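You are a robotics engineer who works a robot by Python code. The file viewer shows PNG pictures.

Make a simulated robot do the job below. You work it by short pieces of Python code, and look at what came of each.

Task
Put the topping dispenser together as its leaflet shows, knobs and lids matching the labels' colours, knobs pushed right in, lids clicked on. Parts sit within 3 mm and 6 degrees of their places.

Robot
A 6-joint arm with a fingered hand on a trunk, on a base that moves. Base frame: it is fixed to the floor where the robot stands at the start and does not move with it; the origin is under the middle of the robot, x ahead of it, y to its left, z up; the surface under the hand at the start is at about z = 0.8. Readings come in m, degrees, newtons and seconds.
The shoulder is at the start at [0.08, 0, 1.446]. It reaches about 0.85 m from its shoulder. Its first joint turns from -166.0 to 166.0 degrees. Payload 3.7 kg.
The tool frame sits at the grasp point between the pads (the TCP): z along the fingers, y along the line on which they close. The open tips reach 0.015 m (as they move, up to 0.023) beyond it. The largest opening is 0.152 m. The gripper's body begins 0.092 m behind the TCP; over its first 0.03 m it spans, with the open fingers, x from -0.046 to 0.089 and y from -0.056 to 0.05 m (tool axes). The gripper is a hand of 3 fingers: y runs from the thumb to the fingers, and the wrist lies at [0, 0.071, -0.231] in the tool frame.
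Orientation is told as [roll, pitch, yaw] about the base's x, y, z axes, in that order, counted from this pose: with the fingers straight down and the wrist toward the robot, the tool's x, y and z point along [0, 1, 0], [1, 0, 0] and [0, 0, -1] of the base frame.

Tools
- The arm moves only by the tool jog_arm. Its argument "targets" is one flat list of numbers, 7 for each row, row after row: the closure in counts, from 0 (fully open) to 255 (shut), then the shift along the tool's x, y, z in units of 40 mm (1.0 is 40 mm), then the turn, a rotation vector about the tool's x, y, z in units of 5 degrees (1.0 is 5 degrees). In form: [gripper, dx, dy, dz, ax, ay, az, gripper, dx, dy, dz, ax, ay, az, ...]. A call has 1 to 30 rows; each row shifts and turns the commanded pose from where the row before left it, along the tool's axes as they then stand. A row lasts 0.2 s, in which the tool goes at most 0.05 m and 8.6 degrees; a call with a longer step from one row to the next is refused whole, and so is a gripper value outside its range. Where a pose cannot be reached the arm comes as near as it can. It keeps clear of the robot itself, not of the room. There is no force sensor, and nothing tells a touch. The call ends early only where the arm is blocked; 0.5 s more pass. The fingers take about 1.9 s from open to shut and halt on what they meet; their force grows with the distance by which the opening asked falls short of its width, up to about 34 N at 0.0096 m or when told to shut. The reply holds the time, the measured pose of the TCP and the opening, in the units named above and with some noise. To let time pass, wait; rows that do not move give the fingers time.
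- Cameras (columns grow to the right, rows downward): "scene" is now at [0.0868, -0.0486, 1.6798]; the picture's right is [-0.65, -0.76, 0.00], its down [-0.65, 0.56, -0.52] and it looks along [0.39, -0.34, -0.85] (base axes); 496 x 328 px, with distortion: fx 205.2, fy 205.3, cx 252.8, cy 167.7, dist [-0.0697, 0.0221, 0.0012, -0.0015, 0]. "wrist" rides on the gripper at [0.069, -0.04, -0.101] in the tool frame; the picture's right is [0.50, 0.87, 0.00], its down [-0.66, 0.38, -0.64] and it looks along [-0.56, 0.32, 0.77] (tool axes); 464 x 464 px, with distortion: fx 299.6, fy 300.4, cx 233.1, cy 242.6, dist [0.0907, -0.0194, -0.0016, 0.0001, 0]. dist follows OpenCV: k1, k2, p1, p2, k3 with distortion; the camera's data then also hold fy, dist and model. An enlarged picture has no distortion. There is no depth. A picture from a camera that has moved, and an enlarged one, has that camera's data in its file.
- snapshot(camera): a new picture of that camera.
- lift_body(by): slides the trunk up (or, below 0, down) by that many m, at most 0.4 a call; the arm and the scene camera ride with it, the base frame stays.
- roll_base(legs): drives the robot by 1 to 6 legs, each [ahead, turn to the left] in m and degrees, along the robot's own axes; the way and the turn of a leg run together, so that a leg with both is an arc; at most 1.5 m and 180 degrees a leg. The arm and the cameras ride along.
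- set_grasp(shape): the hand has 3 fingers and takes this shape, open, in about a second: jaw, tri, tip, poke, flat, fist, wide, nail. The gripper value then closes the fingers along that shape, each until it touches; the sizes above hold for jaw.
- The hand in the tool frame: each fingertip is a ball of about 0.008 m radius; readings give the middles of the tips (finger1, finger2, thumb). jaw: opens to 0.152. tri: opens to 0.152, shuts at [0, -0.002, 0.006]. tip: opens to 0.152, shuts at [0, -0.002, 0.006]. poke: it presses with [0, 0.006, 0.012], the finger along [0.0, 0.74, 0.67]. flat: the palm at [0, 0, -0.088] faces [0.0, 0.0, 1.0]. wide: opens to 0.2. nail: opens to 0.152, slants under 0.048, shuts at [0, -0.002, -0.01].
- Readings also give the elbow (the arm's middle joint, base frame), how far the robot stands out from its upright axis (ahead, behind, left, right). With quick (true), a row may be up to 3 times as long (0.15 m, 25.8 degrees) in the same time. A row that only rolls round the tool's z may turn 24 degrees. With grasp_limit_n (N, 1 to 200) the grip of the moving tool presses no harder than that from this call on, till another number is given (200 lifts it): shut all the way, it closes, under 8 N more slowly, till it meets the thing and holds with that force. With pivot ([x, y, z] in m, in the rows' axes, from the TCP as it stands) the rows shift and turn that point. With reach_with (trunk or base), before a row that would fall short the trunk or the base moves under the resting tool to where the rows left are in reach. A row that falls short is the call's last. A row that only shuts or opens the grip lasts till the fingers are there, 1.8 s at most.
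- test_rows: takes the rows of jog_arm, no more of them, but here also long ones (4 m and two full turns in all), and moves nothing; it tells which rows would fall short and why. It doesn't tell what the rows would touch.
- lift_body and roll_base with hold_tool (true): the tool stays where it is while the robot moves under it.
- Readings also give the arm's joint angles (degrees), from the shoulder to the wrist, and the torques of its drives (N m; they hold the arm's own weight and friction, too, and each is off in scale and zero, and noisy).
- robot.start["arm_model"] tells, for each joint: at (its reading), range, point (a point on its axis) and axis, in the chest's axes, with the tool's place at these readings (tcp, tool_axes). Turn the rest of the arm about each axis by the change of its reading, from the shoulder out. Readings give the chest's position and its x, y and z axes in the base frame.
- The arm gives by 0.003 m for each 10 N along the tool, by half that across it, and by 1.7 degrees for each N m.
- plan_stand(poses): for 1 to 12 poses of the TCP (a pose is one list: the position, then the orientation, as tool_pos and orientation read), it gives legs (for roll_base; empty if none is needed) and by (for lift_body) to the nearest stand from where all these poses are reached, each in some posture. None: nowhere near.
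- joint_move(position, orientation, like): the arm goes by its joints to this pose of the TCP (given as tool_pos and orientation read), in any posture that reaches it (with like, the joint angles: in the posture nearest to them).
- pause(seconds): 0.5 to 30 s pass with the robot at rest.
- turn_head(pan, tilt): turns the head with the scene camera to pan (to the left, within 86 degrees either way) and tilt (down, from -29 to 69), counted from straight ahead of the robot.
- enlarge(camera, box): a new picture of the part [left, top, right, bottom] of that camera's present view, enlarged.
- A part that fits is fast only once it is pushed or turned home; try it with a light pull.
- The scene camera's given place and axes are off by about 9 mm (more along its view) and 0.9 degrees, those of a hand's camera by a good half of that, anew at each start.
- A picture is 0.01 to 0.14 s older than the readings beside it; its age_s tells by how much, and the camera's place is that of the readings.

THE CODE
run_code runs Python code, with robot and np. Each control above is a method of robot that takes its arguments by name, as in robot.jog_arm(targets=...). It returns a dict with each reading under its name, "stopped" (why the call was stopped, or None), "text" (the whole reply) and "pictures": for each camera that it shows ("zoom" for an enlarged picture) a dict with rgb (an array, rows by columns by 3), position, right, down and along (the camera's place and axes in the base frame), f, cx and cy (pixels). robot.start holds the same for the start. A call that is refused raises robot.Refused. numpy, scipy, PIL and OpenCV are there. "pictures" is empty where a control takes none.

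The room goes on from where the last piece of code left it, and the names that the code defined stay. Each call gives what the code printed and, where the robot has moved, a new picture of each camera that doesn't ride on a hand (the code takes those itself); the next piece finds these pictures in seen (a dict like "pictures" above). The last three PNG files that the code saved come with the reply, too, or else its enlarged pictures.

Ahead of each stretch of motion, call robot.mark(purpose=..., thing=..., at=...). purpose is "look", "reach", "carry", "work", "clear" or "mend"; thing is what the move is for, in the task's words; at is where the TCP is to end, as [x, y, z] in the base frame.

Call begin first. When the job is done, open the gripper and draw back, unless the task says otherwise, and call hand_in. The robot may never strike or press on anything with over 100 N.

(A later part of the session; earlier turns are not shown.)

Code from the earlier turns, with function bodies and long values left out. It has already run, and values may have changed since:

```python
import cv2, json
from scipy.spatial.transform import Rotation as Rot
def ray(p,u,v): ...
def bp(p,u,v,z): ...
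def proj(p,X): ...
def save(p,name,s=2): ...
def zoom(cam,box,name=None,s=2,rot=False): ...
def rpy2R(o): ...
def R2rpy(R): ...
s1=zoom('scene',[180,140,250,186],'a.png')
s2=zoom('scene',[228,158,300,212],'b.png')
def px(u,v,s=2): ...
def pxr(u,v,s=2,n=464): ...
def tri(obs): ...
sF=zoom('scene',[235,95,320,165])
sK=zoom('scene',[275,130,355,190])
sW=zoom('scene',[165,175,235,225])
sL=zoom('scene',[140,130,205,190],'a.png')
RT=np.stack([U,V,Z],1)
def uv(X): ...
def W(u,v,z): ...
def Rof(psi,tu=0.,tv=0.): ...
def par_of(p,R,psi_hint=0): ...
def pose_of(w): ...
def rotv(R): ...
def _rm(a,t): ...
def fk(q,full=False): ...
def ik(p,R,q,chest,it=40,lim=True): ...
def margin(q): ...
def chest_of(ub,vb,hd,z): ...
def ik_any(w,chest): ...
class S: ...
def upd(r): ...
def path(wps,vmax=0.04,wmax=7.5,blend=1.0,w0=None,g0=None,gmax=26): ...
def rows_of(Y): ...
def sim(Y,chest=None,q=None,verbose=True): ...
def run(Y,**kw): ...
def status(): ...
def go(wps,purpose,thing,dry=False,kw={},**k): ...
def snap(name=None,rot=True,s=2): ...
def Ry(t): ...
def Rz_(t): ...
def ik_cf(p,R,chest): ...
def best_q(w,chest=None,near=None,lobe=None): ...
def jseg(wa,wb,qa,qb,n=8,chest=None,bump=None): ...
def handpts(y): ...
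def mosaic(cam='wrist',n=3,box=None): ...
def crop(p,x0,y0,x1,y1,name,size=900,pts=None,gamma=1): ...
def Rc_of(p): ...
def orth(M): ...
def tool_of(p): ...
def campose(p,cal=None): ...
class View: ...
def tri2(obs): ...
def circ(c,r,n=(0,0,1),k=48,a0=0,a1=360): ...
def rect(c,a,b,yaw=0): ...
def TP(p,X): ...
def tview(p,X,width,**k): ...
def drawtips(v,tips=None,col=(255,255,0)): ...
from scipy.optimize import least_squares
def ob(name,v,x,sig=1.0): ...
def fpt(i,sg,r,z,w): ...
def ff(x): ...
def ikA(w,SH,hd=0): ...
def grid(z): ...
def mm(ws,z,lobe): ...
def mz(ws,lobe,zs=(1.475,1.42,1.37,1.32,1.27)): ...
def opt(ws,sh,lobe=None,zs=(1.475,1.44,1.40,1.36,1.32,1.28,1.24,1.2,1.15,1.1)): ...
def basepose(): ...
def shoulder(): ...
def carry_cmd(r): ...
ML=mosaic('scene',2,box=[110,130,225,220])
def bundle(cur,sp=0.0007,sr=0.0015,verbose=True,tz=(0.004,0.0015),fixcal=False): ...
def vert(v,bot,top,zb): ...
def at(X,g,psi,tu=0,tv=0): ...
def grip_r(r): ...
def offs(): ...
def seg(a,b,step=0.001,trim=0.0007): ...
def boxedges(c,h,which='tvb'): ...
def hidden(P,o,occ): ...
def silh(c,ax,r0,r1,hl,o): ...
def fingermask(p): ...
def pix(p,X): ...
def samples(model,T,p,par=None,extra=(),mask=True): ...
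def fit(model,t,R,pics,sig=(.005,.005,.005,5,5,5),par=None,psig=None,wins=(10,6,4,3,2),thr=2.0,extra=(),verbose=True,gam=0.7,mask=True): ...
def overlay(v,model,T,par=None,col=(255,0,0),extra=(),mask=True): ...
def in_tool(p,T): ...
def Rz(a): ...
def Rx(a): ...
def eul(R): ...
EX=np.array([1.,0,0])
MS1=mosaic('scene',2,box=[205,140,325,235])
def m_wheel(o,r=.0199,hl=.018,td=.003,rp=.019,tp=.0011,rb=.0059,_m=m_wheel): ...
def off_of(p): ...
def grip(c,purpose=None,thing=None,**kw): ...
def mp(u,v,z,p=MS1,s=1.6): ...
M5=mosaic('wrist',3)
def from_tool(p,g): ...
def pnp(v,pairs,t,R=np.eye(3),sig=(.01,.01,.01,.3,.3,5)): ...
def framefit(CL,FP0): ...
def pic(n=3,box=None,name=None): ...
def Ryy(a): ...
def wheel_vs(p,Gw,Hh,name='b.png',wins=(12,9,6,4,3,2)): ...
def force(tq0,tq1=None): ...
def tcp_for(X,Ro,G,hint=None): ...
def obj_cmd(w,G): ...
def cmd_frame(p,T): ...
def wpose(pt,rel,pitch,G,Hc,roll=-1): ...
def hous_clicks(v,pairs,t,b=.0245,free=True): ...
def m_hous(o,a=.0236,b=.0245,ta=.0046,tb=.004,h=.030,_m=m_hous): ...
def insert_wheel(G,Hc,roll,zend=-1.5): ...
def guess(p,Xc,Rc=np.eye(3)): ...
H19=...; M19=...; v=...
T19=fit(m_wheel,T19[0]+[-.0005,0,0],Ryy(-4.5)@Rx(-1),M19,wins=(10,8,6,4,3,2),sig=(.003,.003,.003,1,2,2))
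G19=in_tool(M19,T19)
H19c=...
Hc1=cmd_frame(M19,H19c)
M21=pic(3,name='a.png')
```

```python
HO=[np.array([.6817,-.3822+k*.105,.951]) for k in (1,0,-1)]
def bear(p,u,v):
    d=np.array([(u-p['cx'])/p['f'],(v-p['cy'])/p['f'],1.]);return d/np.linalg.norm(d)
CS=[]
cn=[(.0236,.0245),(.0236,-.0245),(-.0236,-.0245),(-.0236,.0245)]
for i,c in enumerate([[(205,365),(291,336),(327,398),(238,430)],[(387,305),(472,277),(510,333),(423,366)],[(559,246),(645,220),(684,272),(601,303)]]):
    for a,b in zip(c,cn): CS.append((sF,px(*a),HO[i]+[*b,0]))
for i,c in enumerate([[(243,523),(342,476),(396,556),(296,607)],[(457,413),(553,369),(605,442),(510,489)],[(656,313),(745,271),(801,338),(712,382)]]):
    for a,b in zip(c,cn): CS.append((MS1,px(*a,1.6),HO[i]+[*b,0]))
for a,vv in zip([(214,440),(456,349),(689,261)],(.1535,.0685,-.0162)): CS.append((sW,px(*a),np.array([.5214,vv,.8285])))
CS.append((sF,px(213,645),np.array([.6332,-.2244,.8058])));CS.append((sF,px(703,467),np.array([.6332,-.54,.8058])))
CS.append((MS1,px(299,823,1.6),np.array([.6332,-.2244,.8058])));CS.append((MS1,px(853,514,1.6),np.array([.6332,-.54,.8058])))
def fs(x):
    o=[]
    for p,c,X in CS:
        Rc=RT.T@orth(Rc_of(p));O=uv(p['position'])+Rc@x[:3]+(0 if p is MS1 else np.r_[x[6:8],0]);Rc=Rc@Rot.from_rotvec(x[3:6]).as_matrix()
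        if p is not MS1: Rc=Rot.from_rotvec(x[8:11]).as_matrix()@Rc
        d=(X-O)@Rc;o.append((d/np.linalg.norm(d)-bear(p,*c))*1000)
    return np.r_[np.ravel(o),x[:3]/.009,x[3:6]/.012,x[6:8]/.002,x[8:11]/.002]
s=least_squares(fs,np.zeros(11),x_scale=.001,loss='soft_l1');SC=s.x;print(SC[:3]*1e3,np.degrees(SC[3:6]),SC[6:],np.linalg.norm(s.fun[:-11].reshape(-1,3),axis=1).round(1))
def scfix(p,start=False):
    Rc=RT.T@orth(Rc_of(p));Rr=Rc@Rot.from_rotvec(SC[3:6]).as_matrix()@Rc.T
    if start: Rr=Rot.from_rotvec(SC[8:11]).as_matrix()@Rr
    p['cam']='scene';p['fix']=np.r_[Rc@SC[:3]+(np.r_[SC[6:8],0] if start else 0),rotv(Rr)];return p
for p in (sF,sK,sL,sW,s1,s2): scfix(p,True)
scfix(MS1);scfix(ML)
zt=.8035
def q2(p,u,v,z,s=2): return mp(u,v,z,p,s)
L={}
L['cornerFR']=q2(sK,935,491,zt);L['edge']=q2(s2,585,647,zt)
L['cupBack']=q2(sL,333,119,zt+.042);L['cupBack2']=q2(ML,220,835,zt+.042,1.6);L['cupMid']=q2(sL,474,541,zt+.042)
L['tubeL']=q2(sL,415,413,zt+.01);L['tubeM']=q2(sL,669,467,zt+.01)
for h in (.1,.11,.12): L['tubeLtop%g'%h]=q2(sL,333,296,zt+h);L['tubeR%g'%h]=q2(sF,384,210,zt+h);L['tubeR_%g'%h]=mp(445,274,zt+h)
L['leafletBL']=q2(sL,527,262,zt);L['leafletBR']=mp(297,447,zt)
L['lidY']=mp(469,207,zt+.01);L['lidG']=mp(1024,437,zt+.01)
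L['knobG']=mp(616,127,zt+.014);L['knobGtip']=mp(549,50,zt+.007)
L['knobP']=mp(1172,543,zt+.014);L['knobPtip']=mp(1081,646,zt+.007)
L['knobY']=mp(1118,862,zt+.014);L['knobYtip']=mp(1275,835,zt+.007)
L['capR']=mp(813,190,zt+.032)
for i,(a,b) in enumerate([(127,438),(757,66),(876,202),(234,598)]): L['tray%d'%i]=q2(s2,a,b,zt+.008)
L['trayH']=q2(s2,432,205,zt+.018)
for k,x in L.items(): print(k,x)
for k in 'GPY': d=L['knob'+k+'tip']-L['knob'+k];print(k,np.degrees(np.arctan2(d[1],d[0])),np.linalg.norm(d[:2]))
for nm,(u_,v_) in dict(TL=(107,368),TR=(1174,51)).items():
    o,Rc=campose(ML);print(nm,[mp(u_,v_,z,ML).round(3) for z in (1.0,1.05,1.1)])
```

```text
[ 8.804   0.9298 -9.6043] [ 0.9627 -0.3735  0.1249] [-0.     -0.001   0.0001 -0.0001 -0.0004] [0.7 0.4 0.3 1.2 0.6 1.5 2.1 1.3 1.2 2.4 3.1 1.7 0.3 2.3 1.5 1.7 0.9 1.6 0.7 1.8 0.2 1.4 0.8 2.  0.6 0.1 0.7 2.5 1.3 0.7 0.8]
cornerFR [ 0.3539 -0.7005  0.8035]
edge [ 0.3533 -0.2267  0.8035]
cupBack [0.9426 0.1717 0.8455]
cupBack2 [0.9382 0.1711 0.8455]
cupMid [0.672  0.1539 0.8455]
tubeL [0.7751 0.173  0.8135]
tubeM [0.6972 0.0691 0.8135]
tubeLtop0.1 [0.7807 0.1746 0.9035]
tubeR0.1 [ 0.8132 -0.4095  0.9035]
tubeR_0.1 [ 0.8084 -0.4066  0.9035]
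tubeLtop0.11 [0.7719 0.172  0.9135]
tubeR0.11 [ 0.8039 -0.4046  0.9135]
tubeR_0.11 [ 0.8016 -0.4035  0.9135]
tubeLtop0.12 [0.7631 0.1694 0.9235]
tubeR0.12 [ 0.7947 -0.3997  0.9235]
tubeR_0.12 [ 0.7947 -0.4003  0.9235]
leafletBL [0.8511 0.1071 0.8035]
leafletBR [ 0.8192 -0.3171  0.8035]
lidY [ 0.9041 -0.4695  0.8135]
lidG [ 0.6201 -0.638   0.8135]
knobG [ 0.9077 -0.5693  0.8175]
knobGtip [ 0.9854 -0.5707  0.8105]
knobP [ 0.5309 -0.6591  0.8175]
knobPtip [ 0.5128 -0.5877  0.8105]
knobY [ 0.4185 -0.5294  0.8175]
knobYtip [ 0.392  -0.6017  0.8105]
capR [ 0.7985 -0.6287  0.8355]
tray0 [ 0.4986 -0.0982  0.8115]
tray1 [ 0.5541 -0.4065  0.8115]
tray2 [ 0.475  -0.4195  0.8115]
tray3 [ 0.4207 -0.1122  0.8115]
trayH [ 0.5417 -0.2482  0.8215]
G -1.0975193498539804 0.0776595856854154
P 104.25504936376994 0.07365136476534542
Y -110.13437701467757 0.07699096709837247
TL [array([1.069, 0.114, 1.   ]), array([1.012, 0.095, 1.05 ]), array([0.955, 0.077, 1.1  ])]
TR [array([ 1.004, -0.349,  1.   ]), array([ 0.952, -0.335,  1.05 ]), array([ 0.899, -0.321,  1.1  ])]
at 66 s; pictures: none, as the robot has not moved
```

```python
def silhN(c,ax,r0,r1,hl,o,n):
    s=silh(c,ax,r0,r1,hl,o)
    if not s: return [np.linspace(np.array(c)-np.array(ax)*hl*.5,np.array(c)+np.array(ax)*hl*.5,n)]*2
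    return [np.linspace(x[0],x[-1],n) for x in s]
def rbox(c,h,rr,o):
    c=np.array(c,float);h=np.array(h,float);cs=[];occ=[];I=np.eye(3)
    for k in range(3):
        hh=h-rr;hh[k]=h[k];occ.append(('box',c,hh));i,j=(k+1)%3,(k+2)%3
        for s in(1,-1):
            for t in(1,-1):
                cc=c+I[i]*s*(h[i]-rr)+I[j]*t*(h[j]-rr);cs+=silhN(cc,I[k],rr,rr,h[k]-rr,o,(20,28,8)[k])
                occ.append(('cyl',cc,I[k],rr,h[k]-rr))
    return cs,occ
KP=[.013,.018,.007,.003,.007,.0245,.004,.072,.078]
def m_knob(o,hx=None,*a):
    hx,hy,hz,rr,rc,xc,rs,xs,xt=KP if hx is None else (hx,*a)
    cs,occ=rbox([0,0,0],[hx,hy,hz],rr,o)
    cs+=silhN([(hx+xc)/2,0,0],EX,rc,rc,(xc-hx)/2,o,10)+[circ([xc,0,0],rc,EX,30)]+silhN([(xs+xc)/2,0,0],EX,rs,rs,(xs-xc)/2,o,44)+silhN([(xs+xt)/2,0,0],EX,rs,.001,(xt-xs)/2,o,6)
    occ+=[('cyl',EX*(hx+xc)/2,EX,rc,(xc-hx)/2),('cyl',EX*(xs+xc)/2,EX,rs,(xs-xc)/2)]
    return cs,occ
K5=fit(m_knob,[.5305,-.6585,.8105],Rz(104),M5,wins=(14,10,7,5,3,2),sig=(.004,.004,.0003,.3,.3,3))
K5=fit(m_knob,*K5,M5,wins=(5,4,3,2),sig=(.004,.004,.0003,.3,.3,3),par=KP,psig=[.002,.002,.002,.001,.001,.002,.001,1e-5,1e-5])
overlay(View(M5,K5[0]+K5[1]@[.02,0,0],0.09),m_knob,K5).save('a.png')
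KY=fit(m_knob,[.4185,-.5294,.8105],Rz(-110),MS1,wins=(5,4,3,2),sig=(.004,.004,.0003,.3,.3,3),par=K5[2],psig=[1e-4]*7+[.004,.004],mask=False)
overlay(View(MS1,KY[0]+KY[1]@[.03,0,0],0.13),m_knob,KY,mask=False).save('b.png')
sh=(.327,-.337)
def show(name,ws,sh,lobe=None,zs=(1.475,1.42,1.37,1.32,1.27,1.22,1.17)):
    print(name,opt(ws,sh,lobe,zs).round().astype(int).clip(-9,99))
for sh in [(.307,-.337),(.327,-.337),(.35,-.36)]:
    print(sh)
    show('P',[[.531,-.655,z,224,0,0] for z in(.818,.86)],sh);show('Y',[[.418,-.525,z,10,0,0] for z in(.818,.86)],sh);show('G',[[.90,-.569,z,119,0,0] for z in(.818,.86)],sh)
    for i in range(3): show('h%d'%i,[[u_,HO[i][1],.948,120,0,0] for u_ in(.56,.63)],sh)
```

```text
fit [ 0.5341 -0.6567  0.8105] shift mm [ 3.6  1.8 -0. ] turn [0.  0.  1.4] +- [0.3 0.2 0.3 0.3 0.3 0.4]  n 188/239 med 0.38
fit [ 0.5342 -0.6571  0.8105] shift mm [ 0.1 -0.4 -0. ] turn [ 0.  -0.  -0.2] +- [0.3 0.2 0.3 0.3 0.3 0.4] [12.53 18.15  7.    2.89  6.91 23.64  3.81 72.   78.  ] n 228/241 med 0.17
fit [ 0.4175 -0.531   0.8105] shift mm [-1.  -1.6 -0. ] turn [ 0. -0.  0.] +- [0.3 0.3 0.3 0.3 0.3 0.4] [12.5  18.16  7.    2.9   6.9  23.64  3.82 70.29 76.27] n 255/291 med 0.37
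(0.307, -0.337)
P [18 10  2 -5 -9 -9 -9]
Y [ 4 -6 -9 -9 -9 -9 -9]
G [-9 -9 -9 -9 -9 -2 11]
h0 [12  3 -5 -9 -9 -9 -9]
h1 [27 17  7 -4 -9 -9 -9]
h2 [29 19 12  5 -8 -9 -9]
(0.327, -0.337)
P [18  8  0 -8 -9 -9 -9]
Y [ 6 -3 -9 -9 -9 -9 -9]
G [-9 -9 -9 -9  0 17 29]
h0 [11  1 -7 -9 -9 -9 -9]
h1 [24 14  6 -5 -9 -9 -9]
h2 [27 17  9  2 -9 -9 -9]
(0.35, -0.36)
P [15  5 -3 -9 -9 -9 -9]
Y [ 7 -3 -9 -9 -9 -9 -9]
G [-9 -9 -9  6 27 32 26]
h0 [ 6 -3 -9 -9 -9 -9 -9]
h1 [22 11  3 -8 -9 -9 -9]
h2 [23 12  4 -3 -9 -9 -9]
at 66 s; pictures: a.png, b.png
```

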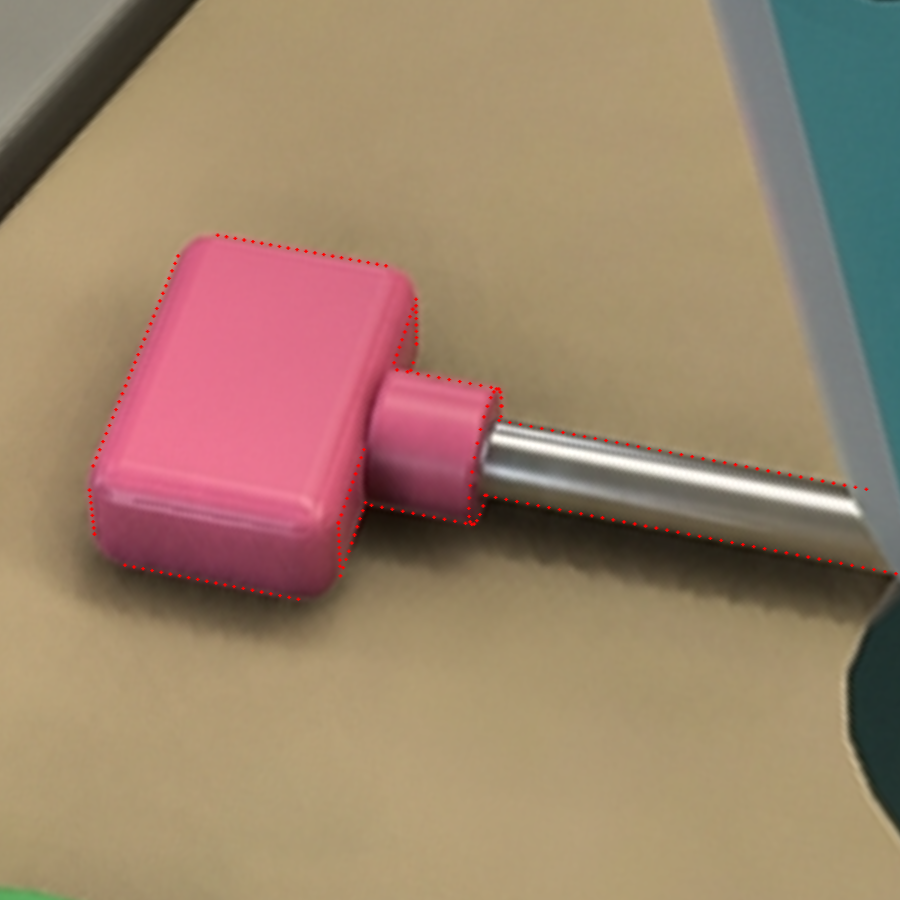

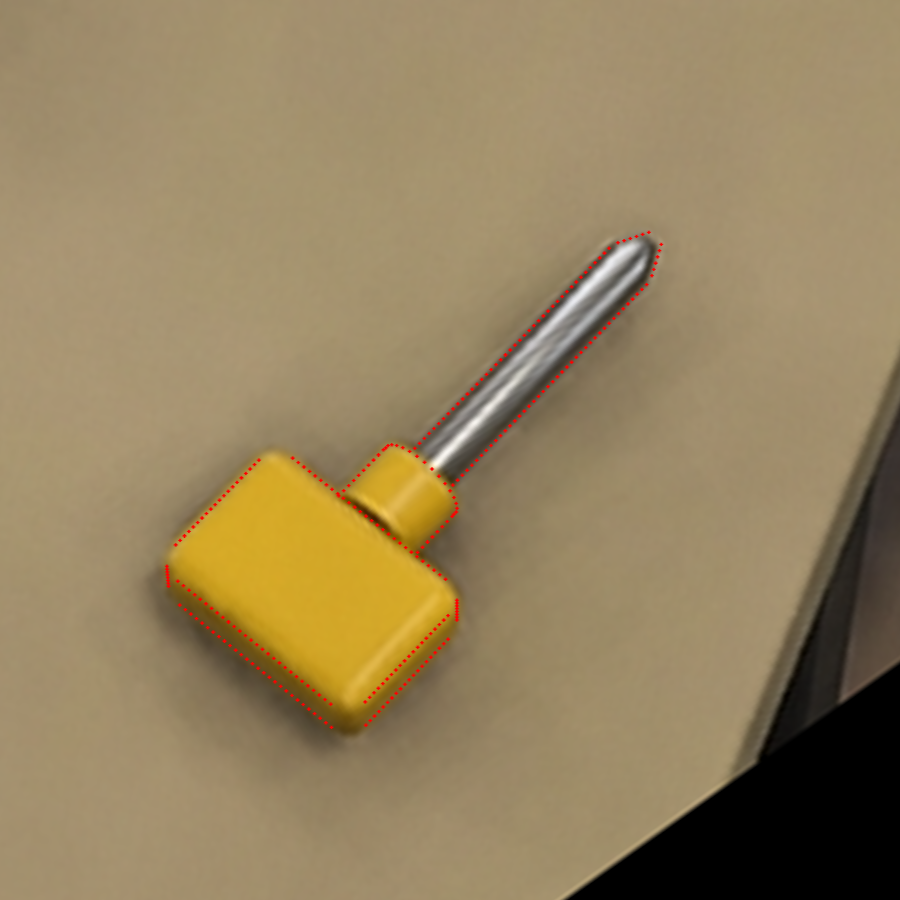

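```python
KP=[.0125,.018,.007,.003,.0069,.0236,.0038,.070,.076]
def basepath(legs,b0=None,n=8):
    b=np.array(basepose() if b0 is None else b0,float);out=[b.copy()]
    for a,t in legs:
        for i in range(n):
            h=np.radians(b[2]+t/n/2);b=b+[a/n*np.cos(h),a/n*np.sin(h),t/n];out.append(b.copy())
    return np.array(out)
def basecheck(legs,w=None,b0=None,z=None):
    B=basepath(legs,b0);h=np.radians(B[:,2]);c,s=np.cos(h),np.sin(h)
    col=max((B[:,0]+x*c-y*s).max() for x in(-.085,-.22) for y in(-.135,.135))
    leg=min(np.hypot(B[:,0]-.40,B[:,1]-v).min() for v in(-.675,.195))
    SH=np.c_[B[:,0]+.08*c,B[:,1]+.08*s,np.full(len(B),z or shoulder()[2])]
    print('end',B[-1].round(3),'shoulder',SH[-1].round(3),'column to table edge %.3f'%(.353-col),'base to leg %.3f'%(leg-.304-.025))
    if w is not None: q,m=ikA(w,SH,B[:,2]);print('arm margins',m.round(),'J1',q[[0,-1],0].round(),'J7',q[:,6].round())
legs=[[0,-84],[0.235,56]]
for w in ([0.60,-0.48,0.985,-140,8,-10],[0.58,-0.52,0.97,-140,5,-10],[0.56,-0.55,0.96,-140,5,-15]): basecheck(legs,w)
```

```text
end [  0.265  -0.299 -34.606] shoulder [ 0.331 -0.344  1.473] column to table edge 0.054 base to leg 0.049
arm margins [24. 24. 24. 25. 26. 27. 29. 30. 32. 30. 29. 27. 26. 25. 24. 23. 22.] J1 [48.  3.] J7 [ 85.  87.  89.  91.  92.  94.  95.  95.  95.  99. 102. 105. 107. 108. 109. 108. 107.]
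end [  0.265  -0.299 -34.606] shoulder [ 0.331 -0.344  1.473] column to table edge 0.054 base to leg 0.049
arm margins [26. 25. 25. 25. 26. 27. 29. 31. 33. 30. 28. 26. 24. 22. 21. 19. 18.] J1 [51. 11.] J7 [ 79.  81.  83.  85.  87.  88.  89.  90.  90.  94.  97. 100. 102. 103. 103. 102. 100.]
end [  0.265  -0.299 -34.606] shoulder [ 0.331 -0.344  1.473] column to table edge 0.054 base to leg 0.049
arm margins [30. 29. 28. 28. 29. 30. 31. 33. 35. 32. 30. 28. 26. 24. 23. 21. 19.] J1 [54. 16.] J7 [73. 76. 78. 80. 81. 83. 84. 85. 85. 89. 92. 94. 95. 96. 96. 95. 92.]
at 66 s; pictures: none, as the robot has not moved
```

```python
wps=[np.r_[S.w[:2],0.995,-93,2,-20,155,.02],[0.62,-0.45,1.005,-118,5,-16,150],[0.56,-0.56,0.96,-140,5,-12,145]]
r=go(wps,'reach','pink knob')
robot.mark(purpose='reach',thing='pink knob',at=[float(x) for x in W(*S.w[:3])])
r=robot.roll_base(legs=legs,hold_tool=True);print(r['text']);upd(r);status();print(basepose(),shoulder(),offs());S.stand=2
```

```text
rows 11 ikerr 0.0000 margins [109.  82.  42. 126.   9.  97.] maxstep [5. 3. 9. 3. 5. 2.] elbow minz 1.20 qend [ 55.  42.  44.  38. -84.  71.]
cmd [   0.56   -0.56    0.96 -140.      5.    -12.  ] meas-cmd mm/deg [ 0.2 -1.6  5.5 -0.1 -0.4 -0.1] width 0.0645 q [ 54.7  41.1  46.9  37.5 -85.5  72.2] 
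tips [[0.035, 0.0203, 0.0065], [-0.0354, 0.0199, 0.0063], [-0.0006, -0.0403, 0.0067]] chest [ 0.161  -0.0982  1.4729] tq [0.07, 12.97, 1.91, 6.07, 0.25, 0.36, 0.03] out [0.543, 0.268, 0.304, 0.479]
clock: 89.4
tool_pos: [0.376, -0.699, 0.9652]
orientation: [12.3, -4.1, -156.5]
gripper_width: 0.065
shape: jaw
fingertips: [[0.035, 0.0203, 0.0065], [-0.0354, 0.0199, 0.0063], [-0.0006, -0.0403, 0.0067]]
joint angles: [18.3, -4.8, 0.0, 116.5, 37.0, -99.7, 92.7]
joint torques: [0.48, 2.78, 1.25, 6.85, 0.25, 0.66, -0.09]
elbow: [0.2131, -0.4335, 1.1276]
trunk travel left (down, up): [-0.834, 0.006]
robot x, y, heading: [0.1631, -0.3656, -51.2]
stands out: [0.473, 0.268, 0.304, 0.304]
chest position: [0.1644, -0.3658, 1.4734]
chest axes: [[0.6277, -0.7784, 0.0], [0.7784, 0.6277, 0.0], [0.0001, 0.0, 1.0]]
head pan, tilt: [-25.1, 54.9]
cmd [   0.56   -0.56    0.96 -140.      5.    -12.  ] meas-cmd mm/deg [ 6.5  4.   5.2  1.2 -0.   0. ] width 0.065 q [ 18.3  -4.8 116.5  37.  -99.7  92.7] 
tips [[0.035, 0.0203, 0.0065], [-0.0354, 0.0199, 0.0063], [-0.0006, -0.0403, 0.0067]] chest [ 0.2655 -0.3005  1.4734] tq [0.48, 2.78, 1.25, 6.85, 0.25, 0.66, -0.09] out [0.473, 0.268, 0.304, 0.304]
[  0.2655  -0.3005 -33.8574] [ 0.332  -0.3451  1.4734] (array([0.006 , 0.0038, 0.0046]), array([-0.2353,  0.199 ,  1.1624]))
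at 89 s; pictures: scene
```

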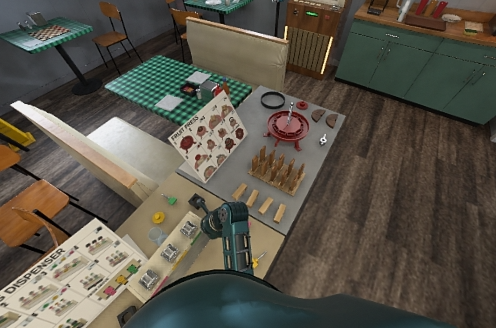

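```python
def sync():
    p=robot.snapshot(camera='wrist')['pictures']['wrist'];t,R=tool_of(p);S.w=par_of(W(*t),RT@R,S.w[3])
sync();print(S.w)
def knob_grasp(T,k=120,x=-.006,h=.008,hint=None):
    yaw=eul(T[1])[2];psi=yaw+k;psi+=360*np.round(((S.w[3] if hint is None else hint)-psi)/360)
    return np.r_[T[0]+Rz(yaw)@[x,0,0]+[0,0,h],psi,0,0]
g=knob_grasp((np.array([.533,-.658,.8105]),Rz(105)));print(g)
wps=[np.r_[g[:2]+[.005,.015],.89,g[3],0,-2,145],np.r_[g+[0,0,.035,0,0,0],145,.02]]
r=go(wps,'reach','pink knob')
M22=pic(3,box=[30,60,430,460],name='a.png')
K22=fit(m_knob,[.533,-.658,.8105],Rz(105),M22,wins=(30,20,14,10,7,5,3,2),sig=(.006,.006,.003,.3,.3,3))
K22p=fit(m_knob,*K22,M22,wins=(5,4,3,2),sig=(.004,.004,.003,.3,.3,3),par=KP,psig=[.001,1e-5,.001,.001,.001,.002,.001,.003,.003])
overlay(View(M22,K22[0]+K22[1]@[.03,0,0],0.12),m_knob,K22p).save('b.png')
```

```text
[   0.566    -0.5562    0.9646 -138.8062    5.0502  -12.1315]
[   0.5346   -0.6638    0.8185 -135.        0.        0.    ]
rows 8 ikerr 0.0000 margins [130.  62.  33. 125.  12.  81.] maxstep [ 4.  5. 12.  1.  3.  5.] elbow minz 1.13 qend [ 34.  20.  61.  37. -96.  66.]
cmd [   0.5346   -0.6638    0.8535 -135.        0.        0.    ] meas-cmd mm/deg [-2.7  2.8  0.2 -0.2 -0.1  0.1] width 0.065 q [ 33.8  18.9  61.6  36.7 -96.9  66.8] 
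tips [[0.035, 0.0203, 0.0065], [-0.0354, 0.0199, 0.0063], [-0.0006, -0.0403, 0.0067]] chest [ 0.2653 -0.3005  1.4734] tq [-0.13, 8.41, 1.64, 6.1, 0.28, -0.12, 0.03] out [0.526, 0.268, 0.304, 0.304]
fit [ 0.5324 -0.6611  0.8143] shift mm [-0.6 -3.1  3.8] turn [-0.1 -0.  -2.2] +- [0.3 0.1 0.5 0.3 0.3 0.2]  n 146/256 med 0.76
fit [ 0.5326 -0.6611  0.8146] shift mm [ 0.2 -0.   0.3] turn [-0.  -0.   0.2] +- [0.7 0.2 1.4 0.3 0.3 0.2] [12.38 18.    6.9   2.57  7.46 23.11  3.56 70.55 76.13] n 178/258 med 0.51
at 91 s; pictures: scene, a.png, b.png
```

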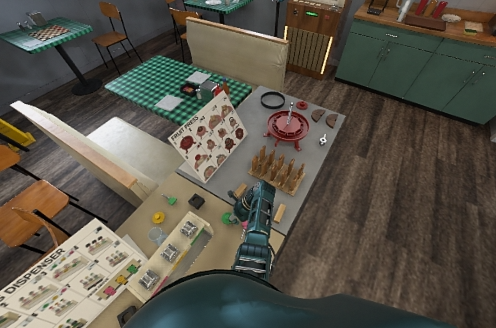

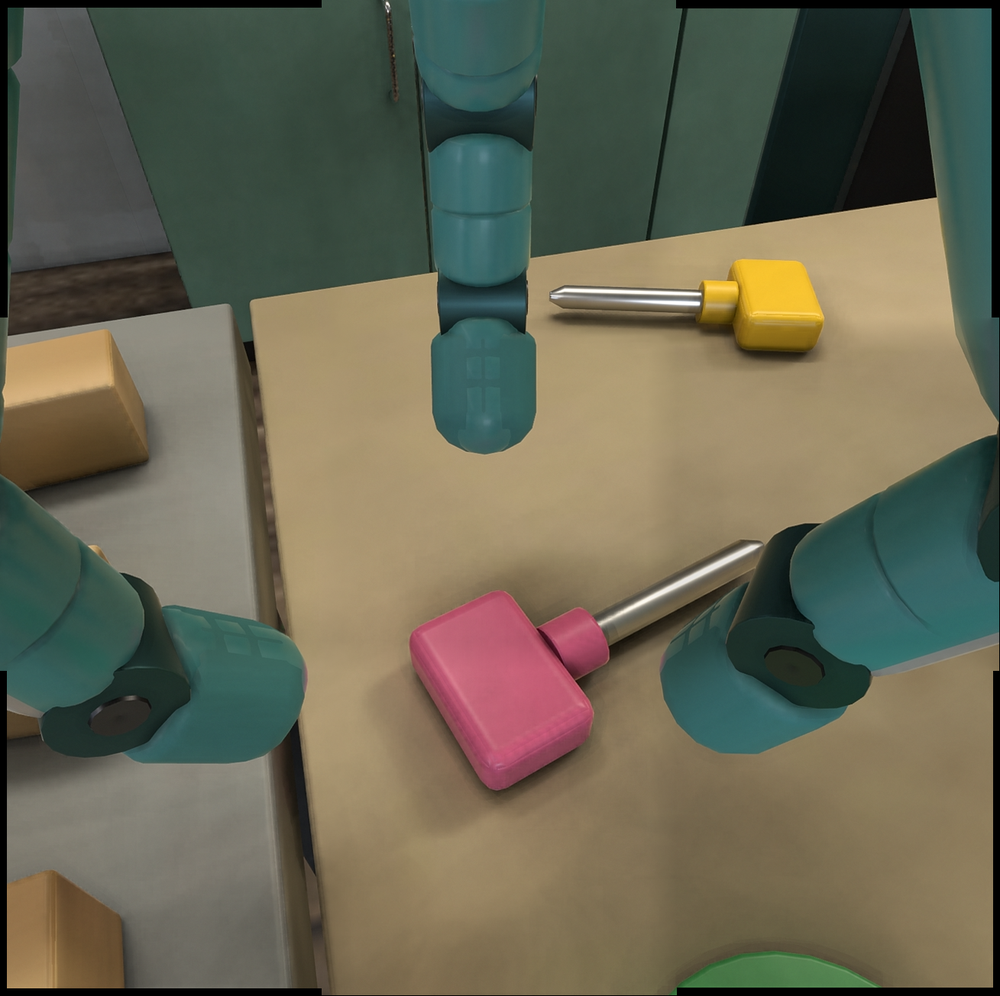

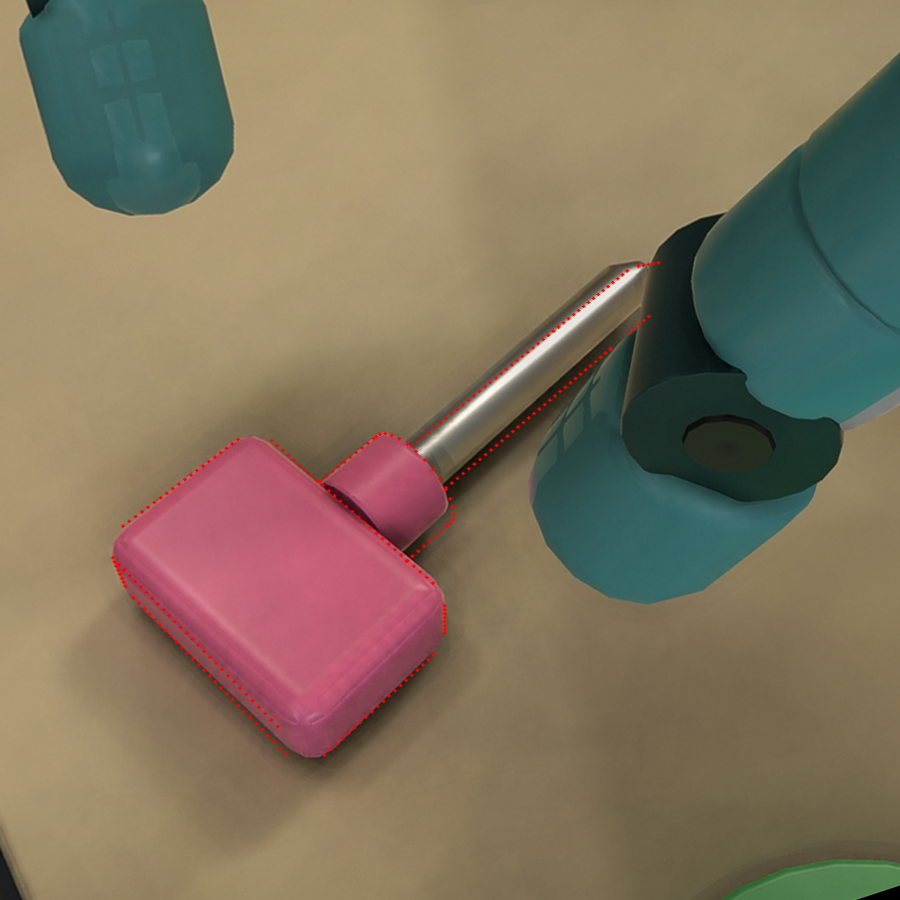

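```python
def chroma(p,wl=0.45,wc=2.0):
    lab=cv2.cvtColor(p['rgb'].astype(np.float32)/255,cv2.COLOR_RGB2Lab);lab*=np.array([2.55*wl,wc,wc],np.float32)
    p['sm']=cv2.GaussianBlur(lab,(0,0),0.9);p['gam']='lab';return p
v=View(M22,K22[0]+K22[1]@[.03,0,0],0.12)
c0=v.on(283,574,.8175);c1=v.on(428,472,.8105);c2=v.on(622,290,.8105);print(c0,c1,np.degrees(np.arctan2(*(c2-c1)[[1,0]])))
chroma(M22)
K22=fit(m_knob,np.r_[c0[:2],.8105],Rz(105.3),M22,wins=(10,7,5,3,2),sig=(.004,.004,.002,.3,.3,1),gam='lab')
K22p=fit(m_knob,*K22,M22,wins=(5,4,3,2),sig=(.004,.004,.002,.3,.3,3),par=KP,psig=[.001,1e-5,.001,.001,.001,.002,.001,.003,.003],gam='lab')
overlay(View(M22,K22[0]+K22[1]@[.03,0,0],0.12),m_knob,K22p).save('b.png')
KY=fit(m_knob,[.4175,-.531,.8105],Rz(-110),M22,wins=(14,10,7,5,3,2),sig=(.004,.004,.002,.3,.3,2),gam='lab')
KYp=fit(m_knob,*KY,M22,wins=(5,4,3,2),sig=(.004,.004,.002,.3,.3,3),par=KP,psig=[.001,1e-5,.001,.001,.001,.002,.001,.003,.003],gam='lab')
overlay(View(M22,KY[0]+KY[1]@[.03,0,0],0.11,h=500),m_knob,KYp).save('c.png')
```

```text
[ 0.5324 -0.66    0.8175] [ 0.5251 -0.6349  0.8105] 106.40764291722155
fit [ 0.532  -0.6607  0.8128] shift mm [-0.4 -0.7  2.3] turn [-0.1 -0.  -2. ] +- [0.3 0.2 0.7 0.3 0.3 0.3]  n 89/258 med 0.82
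fit [ 0.5321 -0.6609  0.8136] shift mm [ 0.1 -0.2  0.8] turn [-0.  -0.   0.6] +- [0.6 0.2 1.2 0.3 0.3 0.2] [12.43 18.    7.09  2.67  7.25 23.39  2.77 70.6  76.02] n 185/266 med 0.46
fit [ 0.4182 -0.5335  0.8115] shift mm [ 0.7 -2.5  1. ] turn [0.  0.1 0.6] +- [0.9 0.7 0.6 0.2 0.3 0.4]  n 221/245 med 0.18
fit [ 0.4183 -0.5336  0.8116] shift mm [ 0.1 -0.1  0.1] turn [-0.   0.   0.1] +- [1.8 1.4 1.3 0.3 0.3 0.4] [12.39 18.    6.96  2.71  6.81 23.85  3.82 69.24 75.16] n 238/246 med 0.10
at 91 s; pictures: b.png, c.png
```

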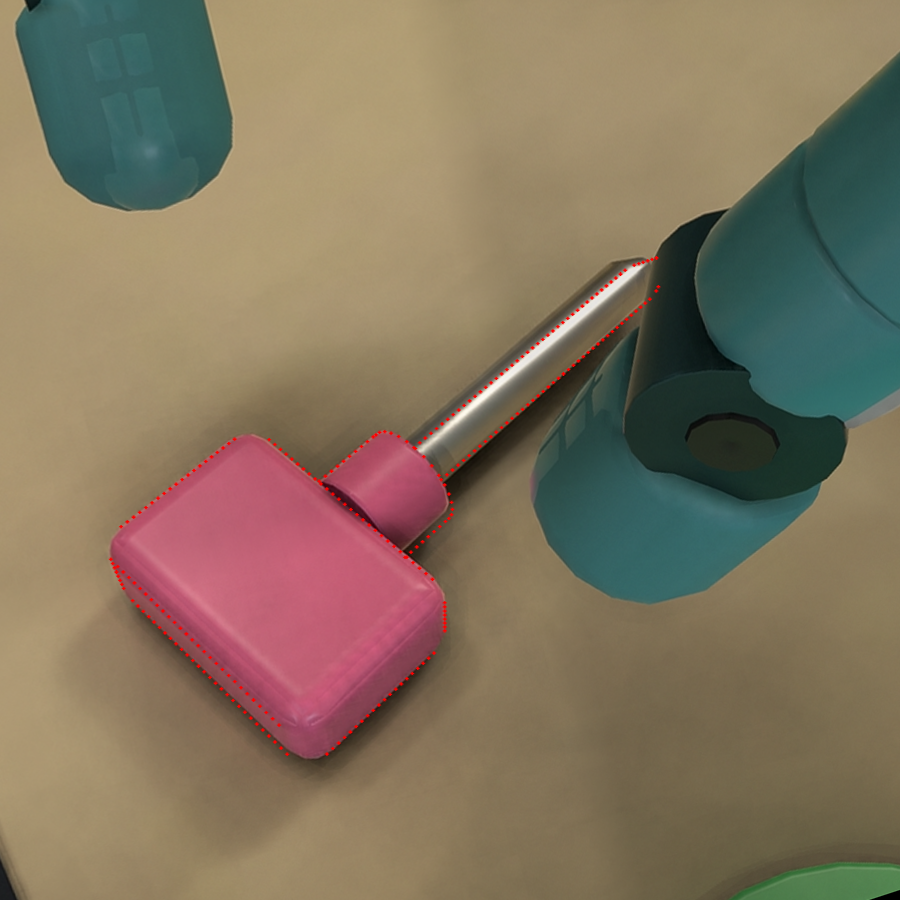

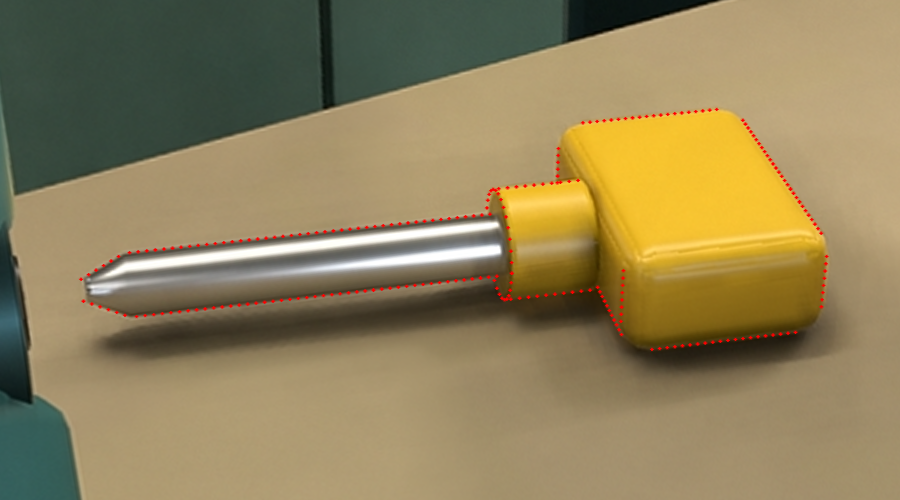

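```python
KP=[.0124,.018,.007,.0027,.0068,.0238,.0038,.0692,.0752]
K22=fit(m_knob,[.5322,-.6603,.8115],Rz(106),M22,wins=(4,3,3,2,2),sig=(.002,.002,.002,.3,.3,1),gam='lab')
overlay(View(M22,K22[0]+K22[1]@[.03,0,0],0.12),m_knob,K22).save('b.png');print(eul(K22[1]))
KYc=cmd_frame(M22,KY)
Kc=cmd_frame(M22,K22);g=knob_grasp(Kc);print(Kc[0],g)
if abs(eul(K22[1])[2]-105.8)<1:
    r=go([np.r_[g+[0,0,.015,0,0,0],148,0.018],np.r_[g,152,0.012]],'reach','pink knob',blend=0.5)
    r=grip(255,grasp_limit_n=14)
    M23=chroma(pic(3,box=[90,60,410,380],name='a.png'))
    K23=fit(m_knob,*guess(M23,*Kc),M23,wins=(10,7,5,3,2),sig=(.003,.003,.002,2,2,2),gam='lab');print(eul(K23[1]),in_tool(M23,K23)[0])
    drawtips(overlay(View(M23,K23[0]+K23[1]@[.025,0,0],0.12),m_knob,K23)).save('c.png')
```

```text
fit [ 0.5319 -0.6608  0.8133] shift mm [-0.3 -0.5  1.8] turn [-0.1  0.  -1. ] +- [0.2 0.1 0.4 0.3 0.3 0.2]  n 252/270 med 0.24
[  0.0287   0.0926 104.9895]
[ 0.5351 -0.6614  0.8121] [   0.5367   -0.6672    0.8201 -134.689     0.        0.    ]
rows 4 ikerr 0.0000 margins [130.  86.  43. 127.  20. 107.] maxstep [0. 2. 6. 0. 3. 3.] elbow minz 1.16 qend [ 33.  24.  45.  36. -88.  60.]
cmd [   0.5367   -0.6672    0.8201 -134.689     0.        0.    ] meas-cmd mm/deg [-1.5  0.2  0.5 -0.1 -0.1  0.1] width 0.0615 q [ 33.7  23.8  45.8  36.3 -88.2  59.9] 
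tips [[0.033, 0.0197, 0.0062], [-0.033, 0.0193, 0.0059], [0.0003, -0.0389, 0.0054]] chest [ 0.2655 -0.3007  1.4734] tq [0.48, 9.2, 1.73, 5.65, 0.36, -0.19, -0.03] out [0.531, 0.268, 0.304, 0.304]
cmd [   0.5367   -0.6672    0.8201 -134.689     0.        0.    ] meas-cmd mm/deg [-1.5  0.2  0.8 -0.1 -0.1  0.1] width 0.0001 q [ 33.7  23.7  46.   36.3 -88.3  60. ] 
tips [[0.0085, 0.0054, 0.0083], [-0.0095, 0.0057, 0.0069], [0.0, -0.0064, 0.0075]] chest [ 0.2655 -0.3007  1.4734] tq [-0.07, 8.99, 1.79, 5.01, 0.32, -0.24, 0.06] out [0.531, 0.268, 0.304, 0.304]
fit [ 0.5317 -0.6643  0.8116] shift mm [-0.6 -0.9  0. ] turn [-0.2 -0.1 -0.4] +- [1.1 0.8 1.9 1.7 2.  1.1]  n 8/67 med 0.18
[ -0.0594   0.3369 104.89  ] [-0.005  -0.0019  0.008 ]
at 96 s; pictures: scene, b.png, a.png, c.png
```

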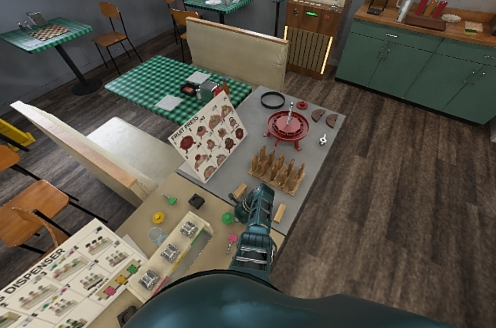

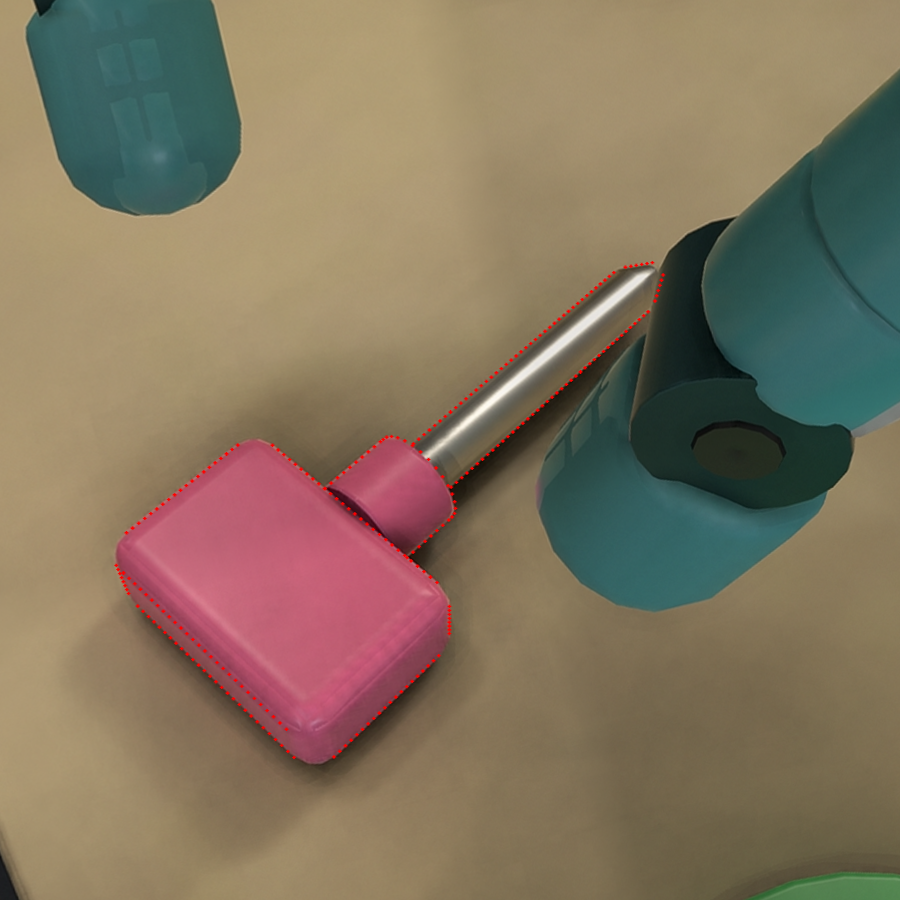

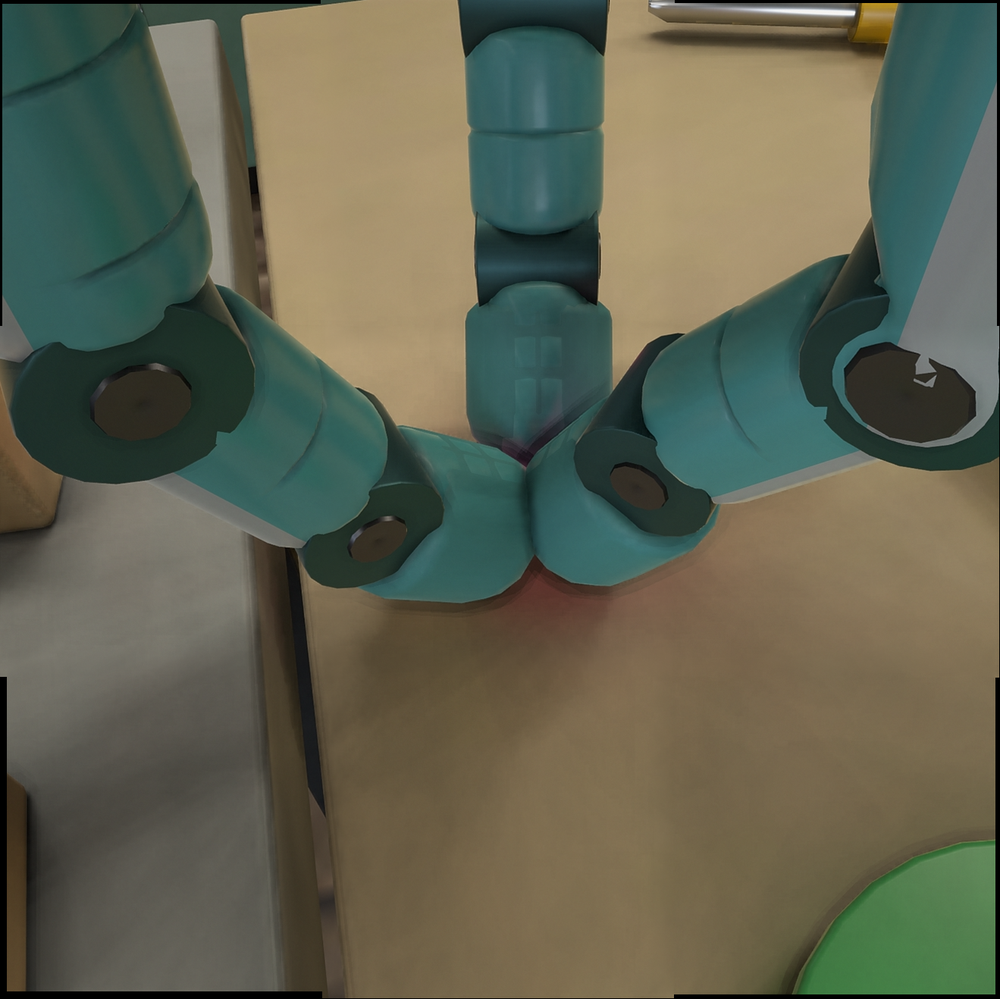

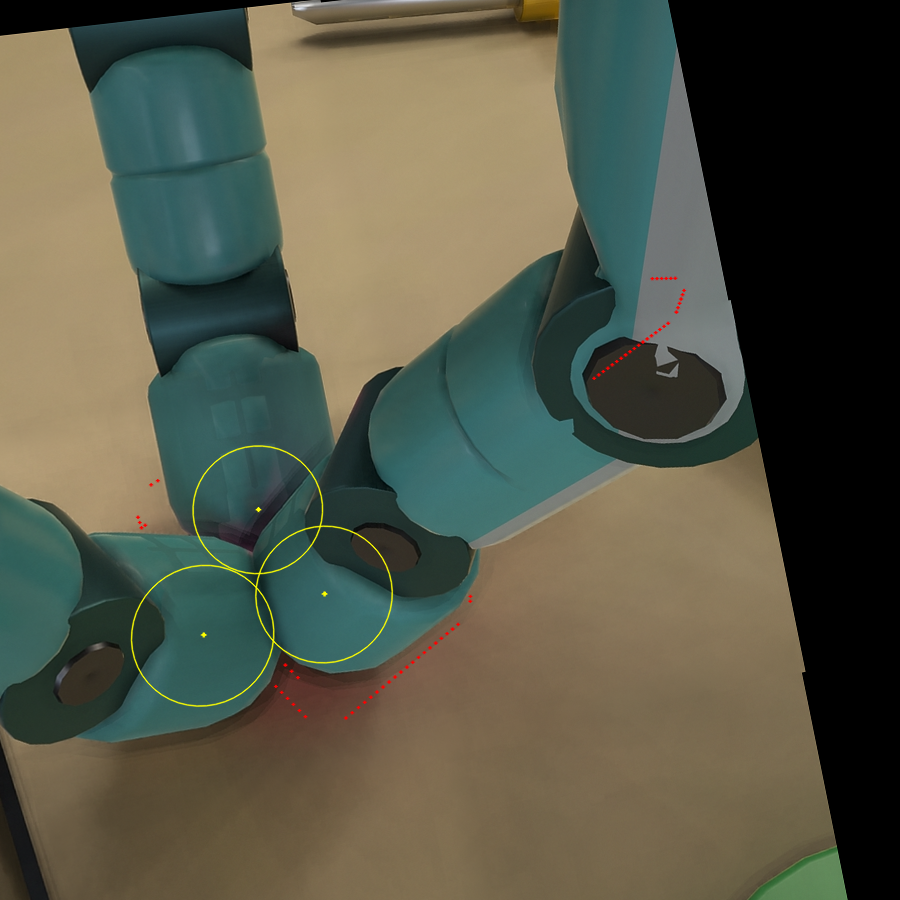

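```python
MS2=scfix(mosaic('scene',1,box=[200,205,280,275]));save(MS2,'a.png',2);print(MS2['rgb'].shape)
```

```text
(324, 496, 3)
at 96 s; pictures: a.png
```

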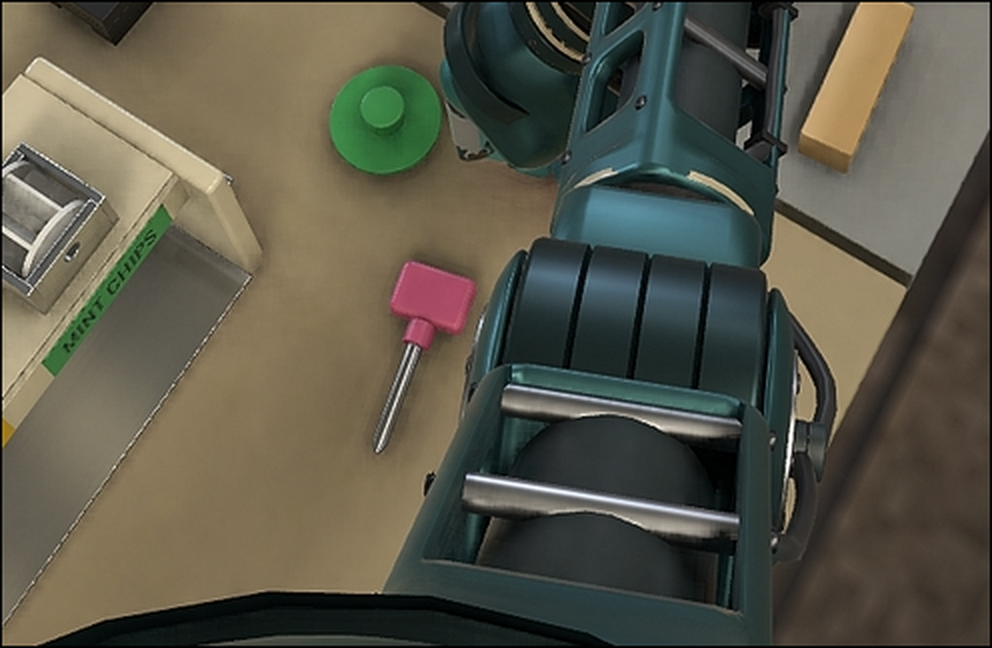

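```python
a=mp(433,296,.8175,MS2,2);b=mp(378,452,.8105,MS2,2);yaw=np.degrees(np.arctan2(*(b-a)[[1,0]]));print(a,b,yaw)
g=knob_grasp((np.r_[a[:2]+[.003,-.001],.811],Rz(yaw)),x=-.004);print(g)
wps=[np.r_[S.w[:2],.845,S.w[3:],215,.02],np.r_[g+[0,-.01,.04,0,0,0],150,.03],np.r_[g+[0,0,.033,0,0,0],145,.015]]
r=go(wps,'mend','pink knob')
M24=chroma(pic(3,box=[30,60,430,460],name='a.png'))
K24=fit(m_knob,np.r_[a[:2],.8115],Rz(yaw),M24,wins=(20,14,10,7,5,3,2),sig=(.004,.004,.001,.3,.3,1),gam='lab')
overlay(View(M24,K24[0]+K24[1]@[.03,0,0],0.12),m_knob,K24).save('b.png')
```

```text
[ 0.5446 -0.5749  0.8175] [ 0.5275 -0.5039  0.8105] 103.47954286606469
[   0.5485   -0.5798    0.819  -136.5205    0.        0.    ]
rows 8 ikerr 0.0000 margins [131.  72.  45. 125.  18.  95.] maxstep [2. 4. 8. 1. 3. 4.] elbow minz 1.14 qend [ 26.   6.  80.  39. -95.  77.]
cmd [   0.5485   -0.5798    0.852  -136.5205    0.        0.    ] meas-cmd mm/deg [-0.   0.9  1.3 -0.1 -0.1 -0.1] width 0.0629 q [ 25.6   5.4  80.7  38.8 -95.2  77.6] 
tips [[0.035, 0.0199, 0.0064], [-0.0349, 0.0194, 0.0067], [0.001, -0.0398, 0.0067]] chest [ 0.2656 -0.3007  1.4734] tq [0.18, 5.77, 1.83, 5.77, 0.5, -0.06, 0.01] out [0.494, 0.268, 0.304, 0.304]
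fit [ 0.5437 -0.5761  0.8122] shift mm [-0.8 -1.2  0.7] turn [ 0.  -0.   0.1] +- [0.5 0.1 0.6 0.3 0.3 0.4]  n 111/271 med 0.28
at 98 s; pictures: scene, a.png, b.png
```

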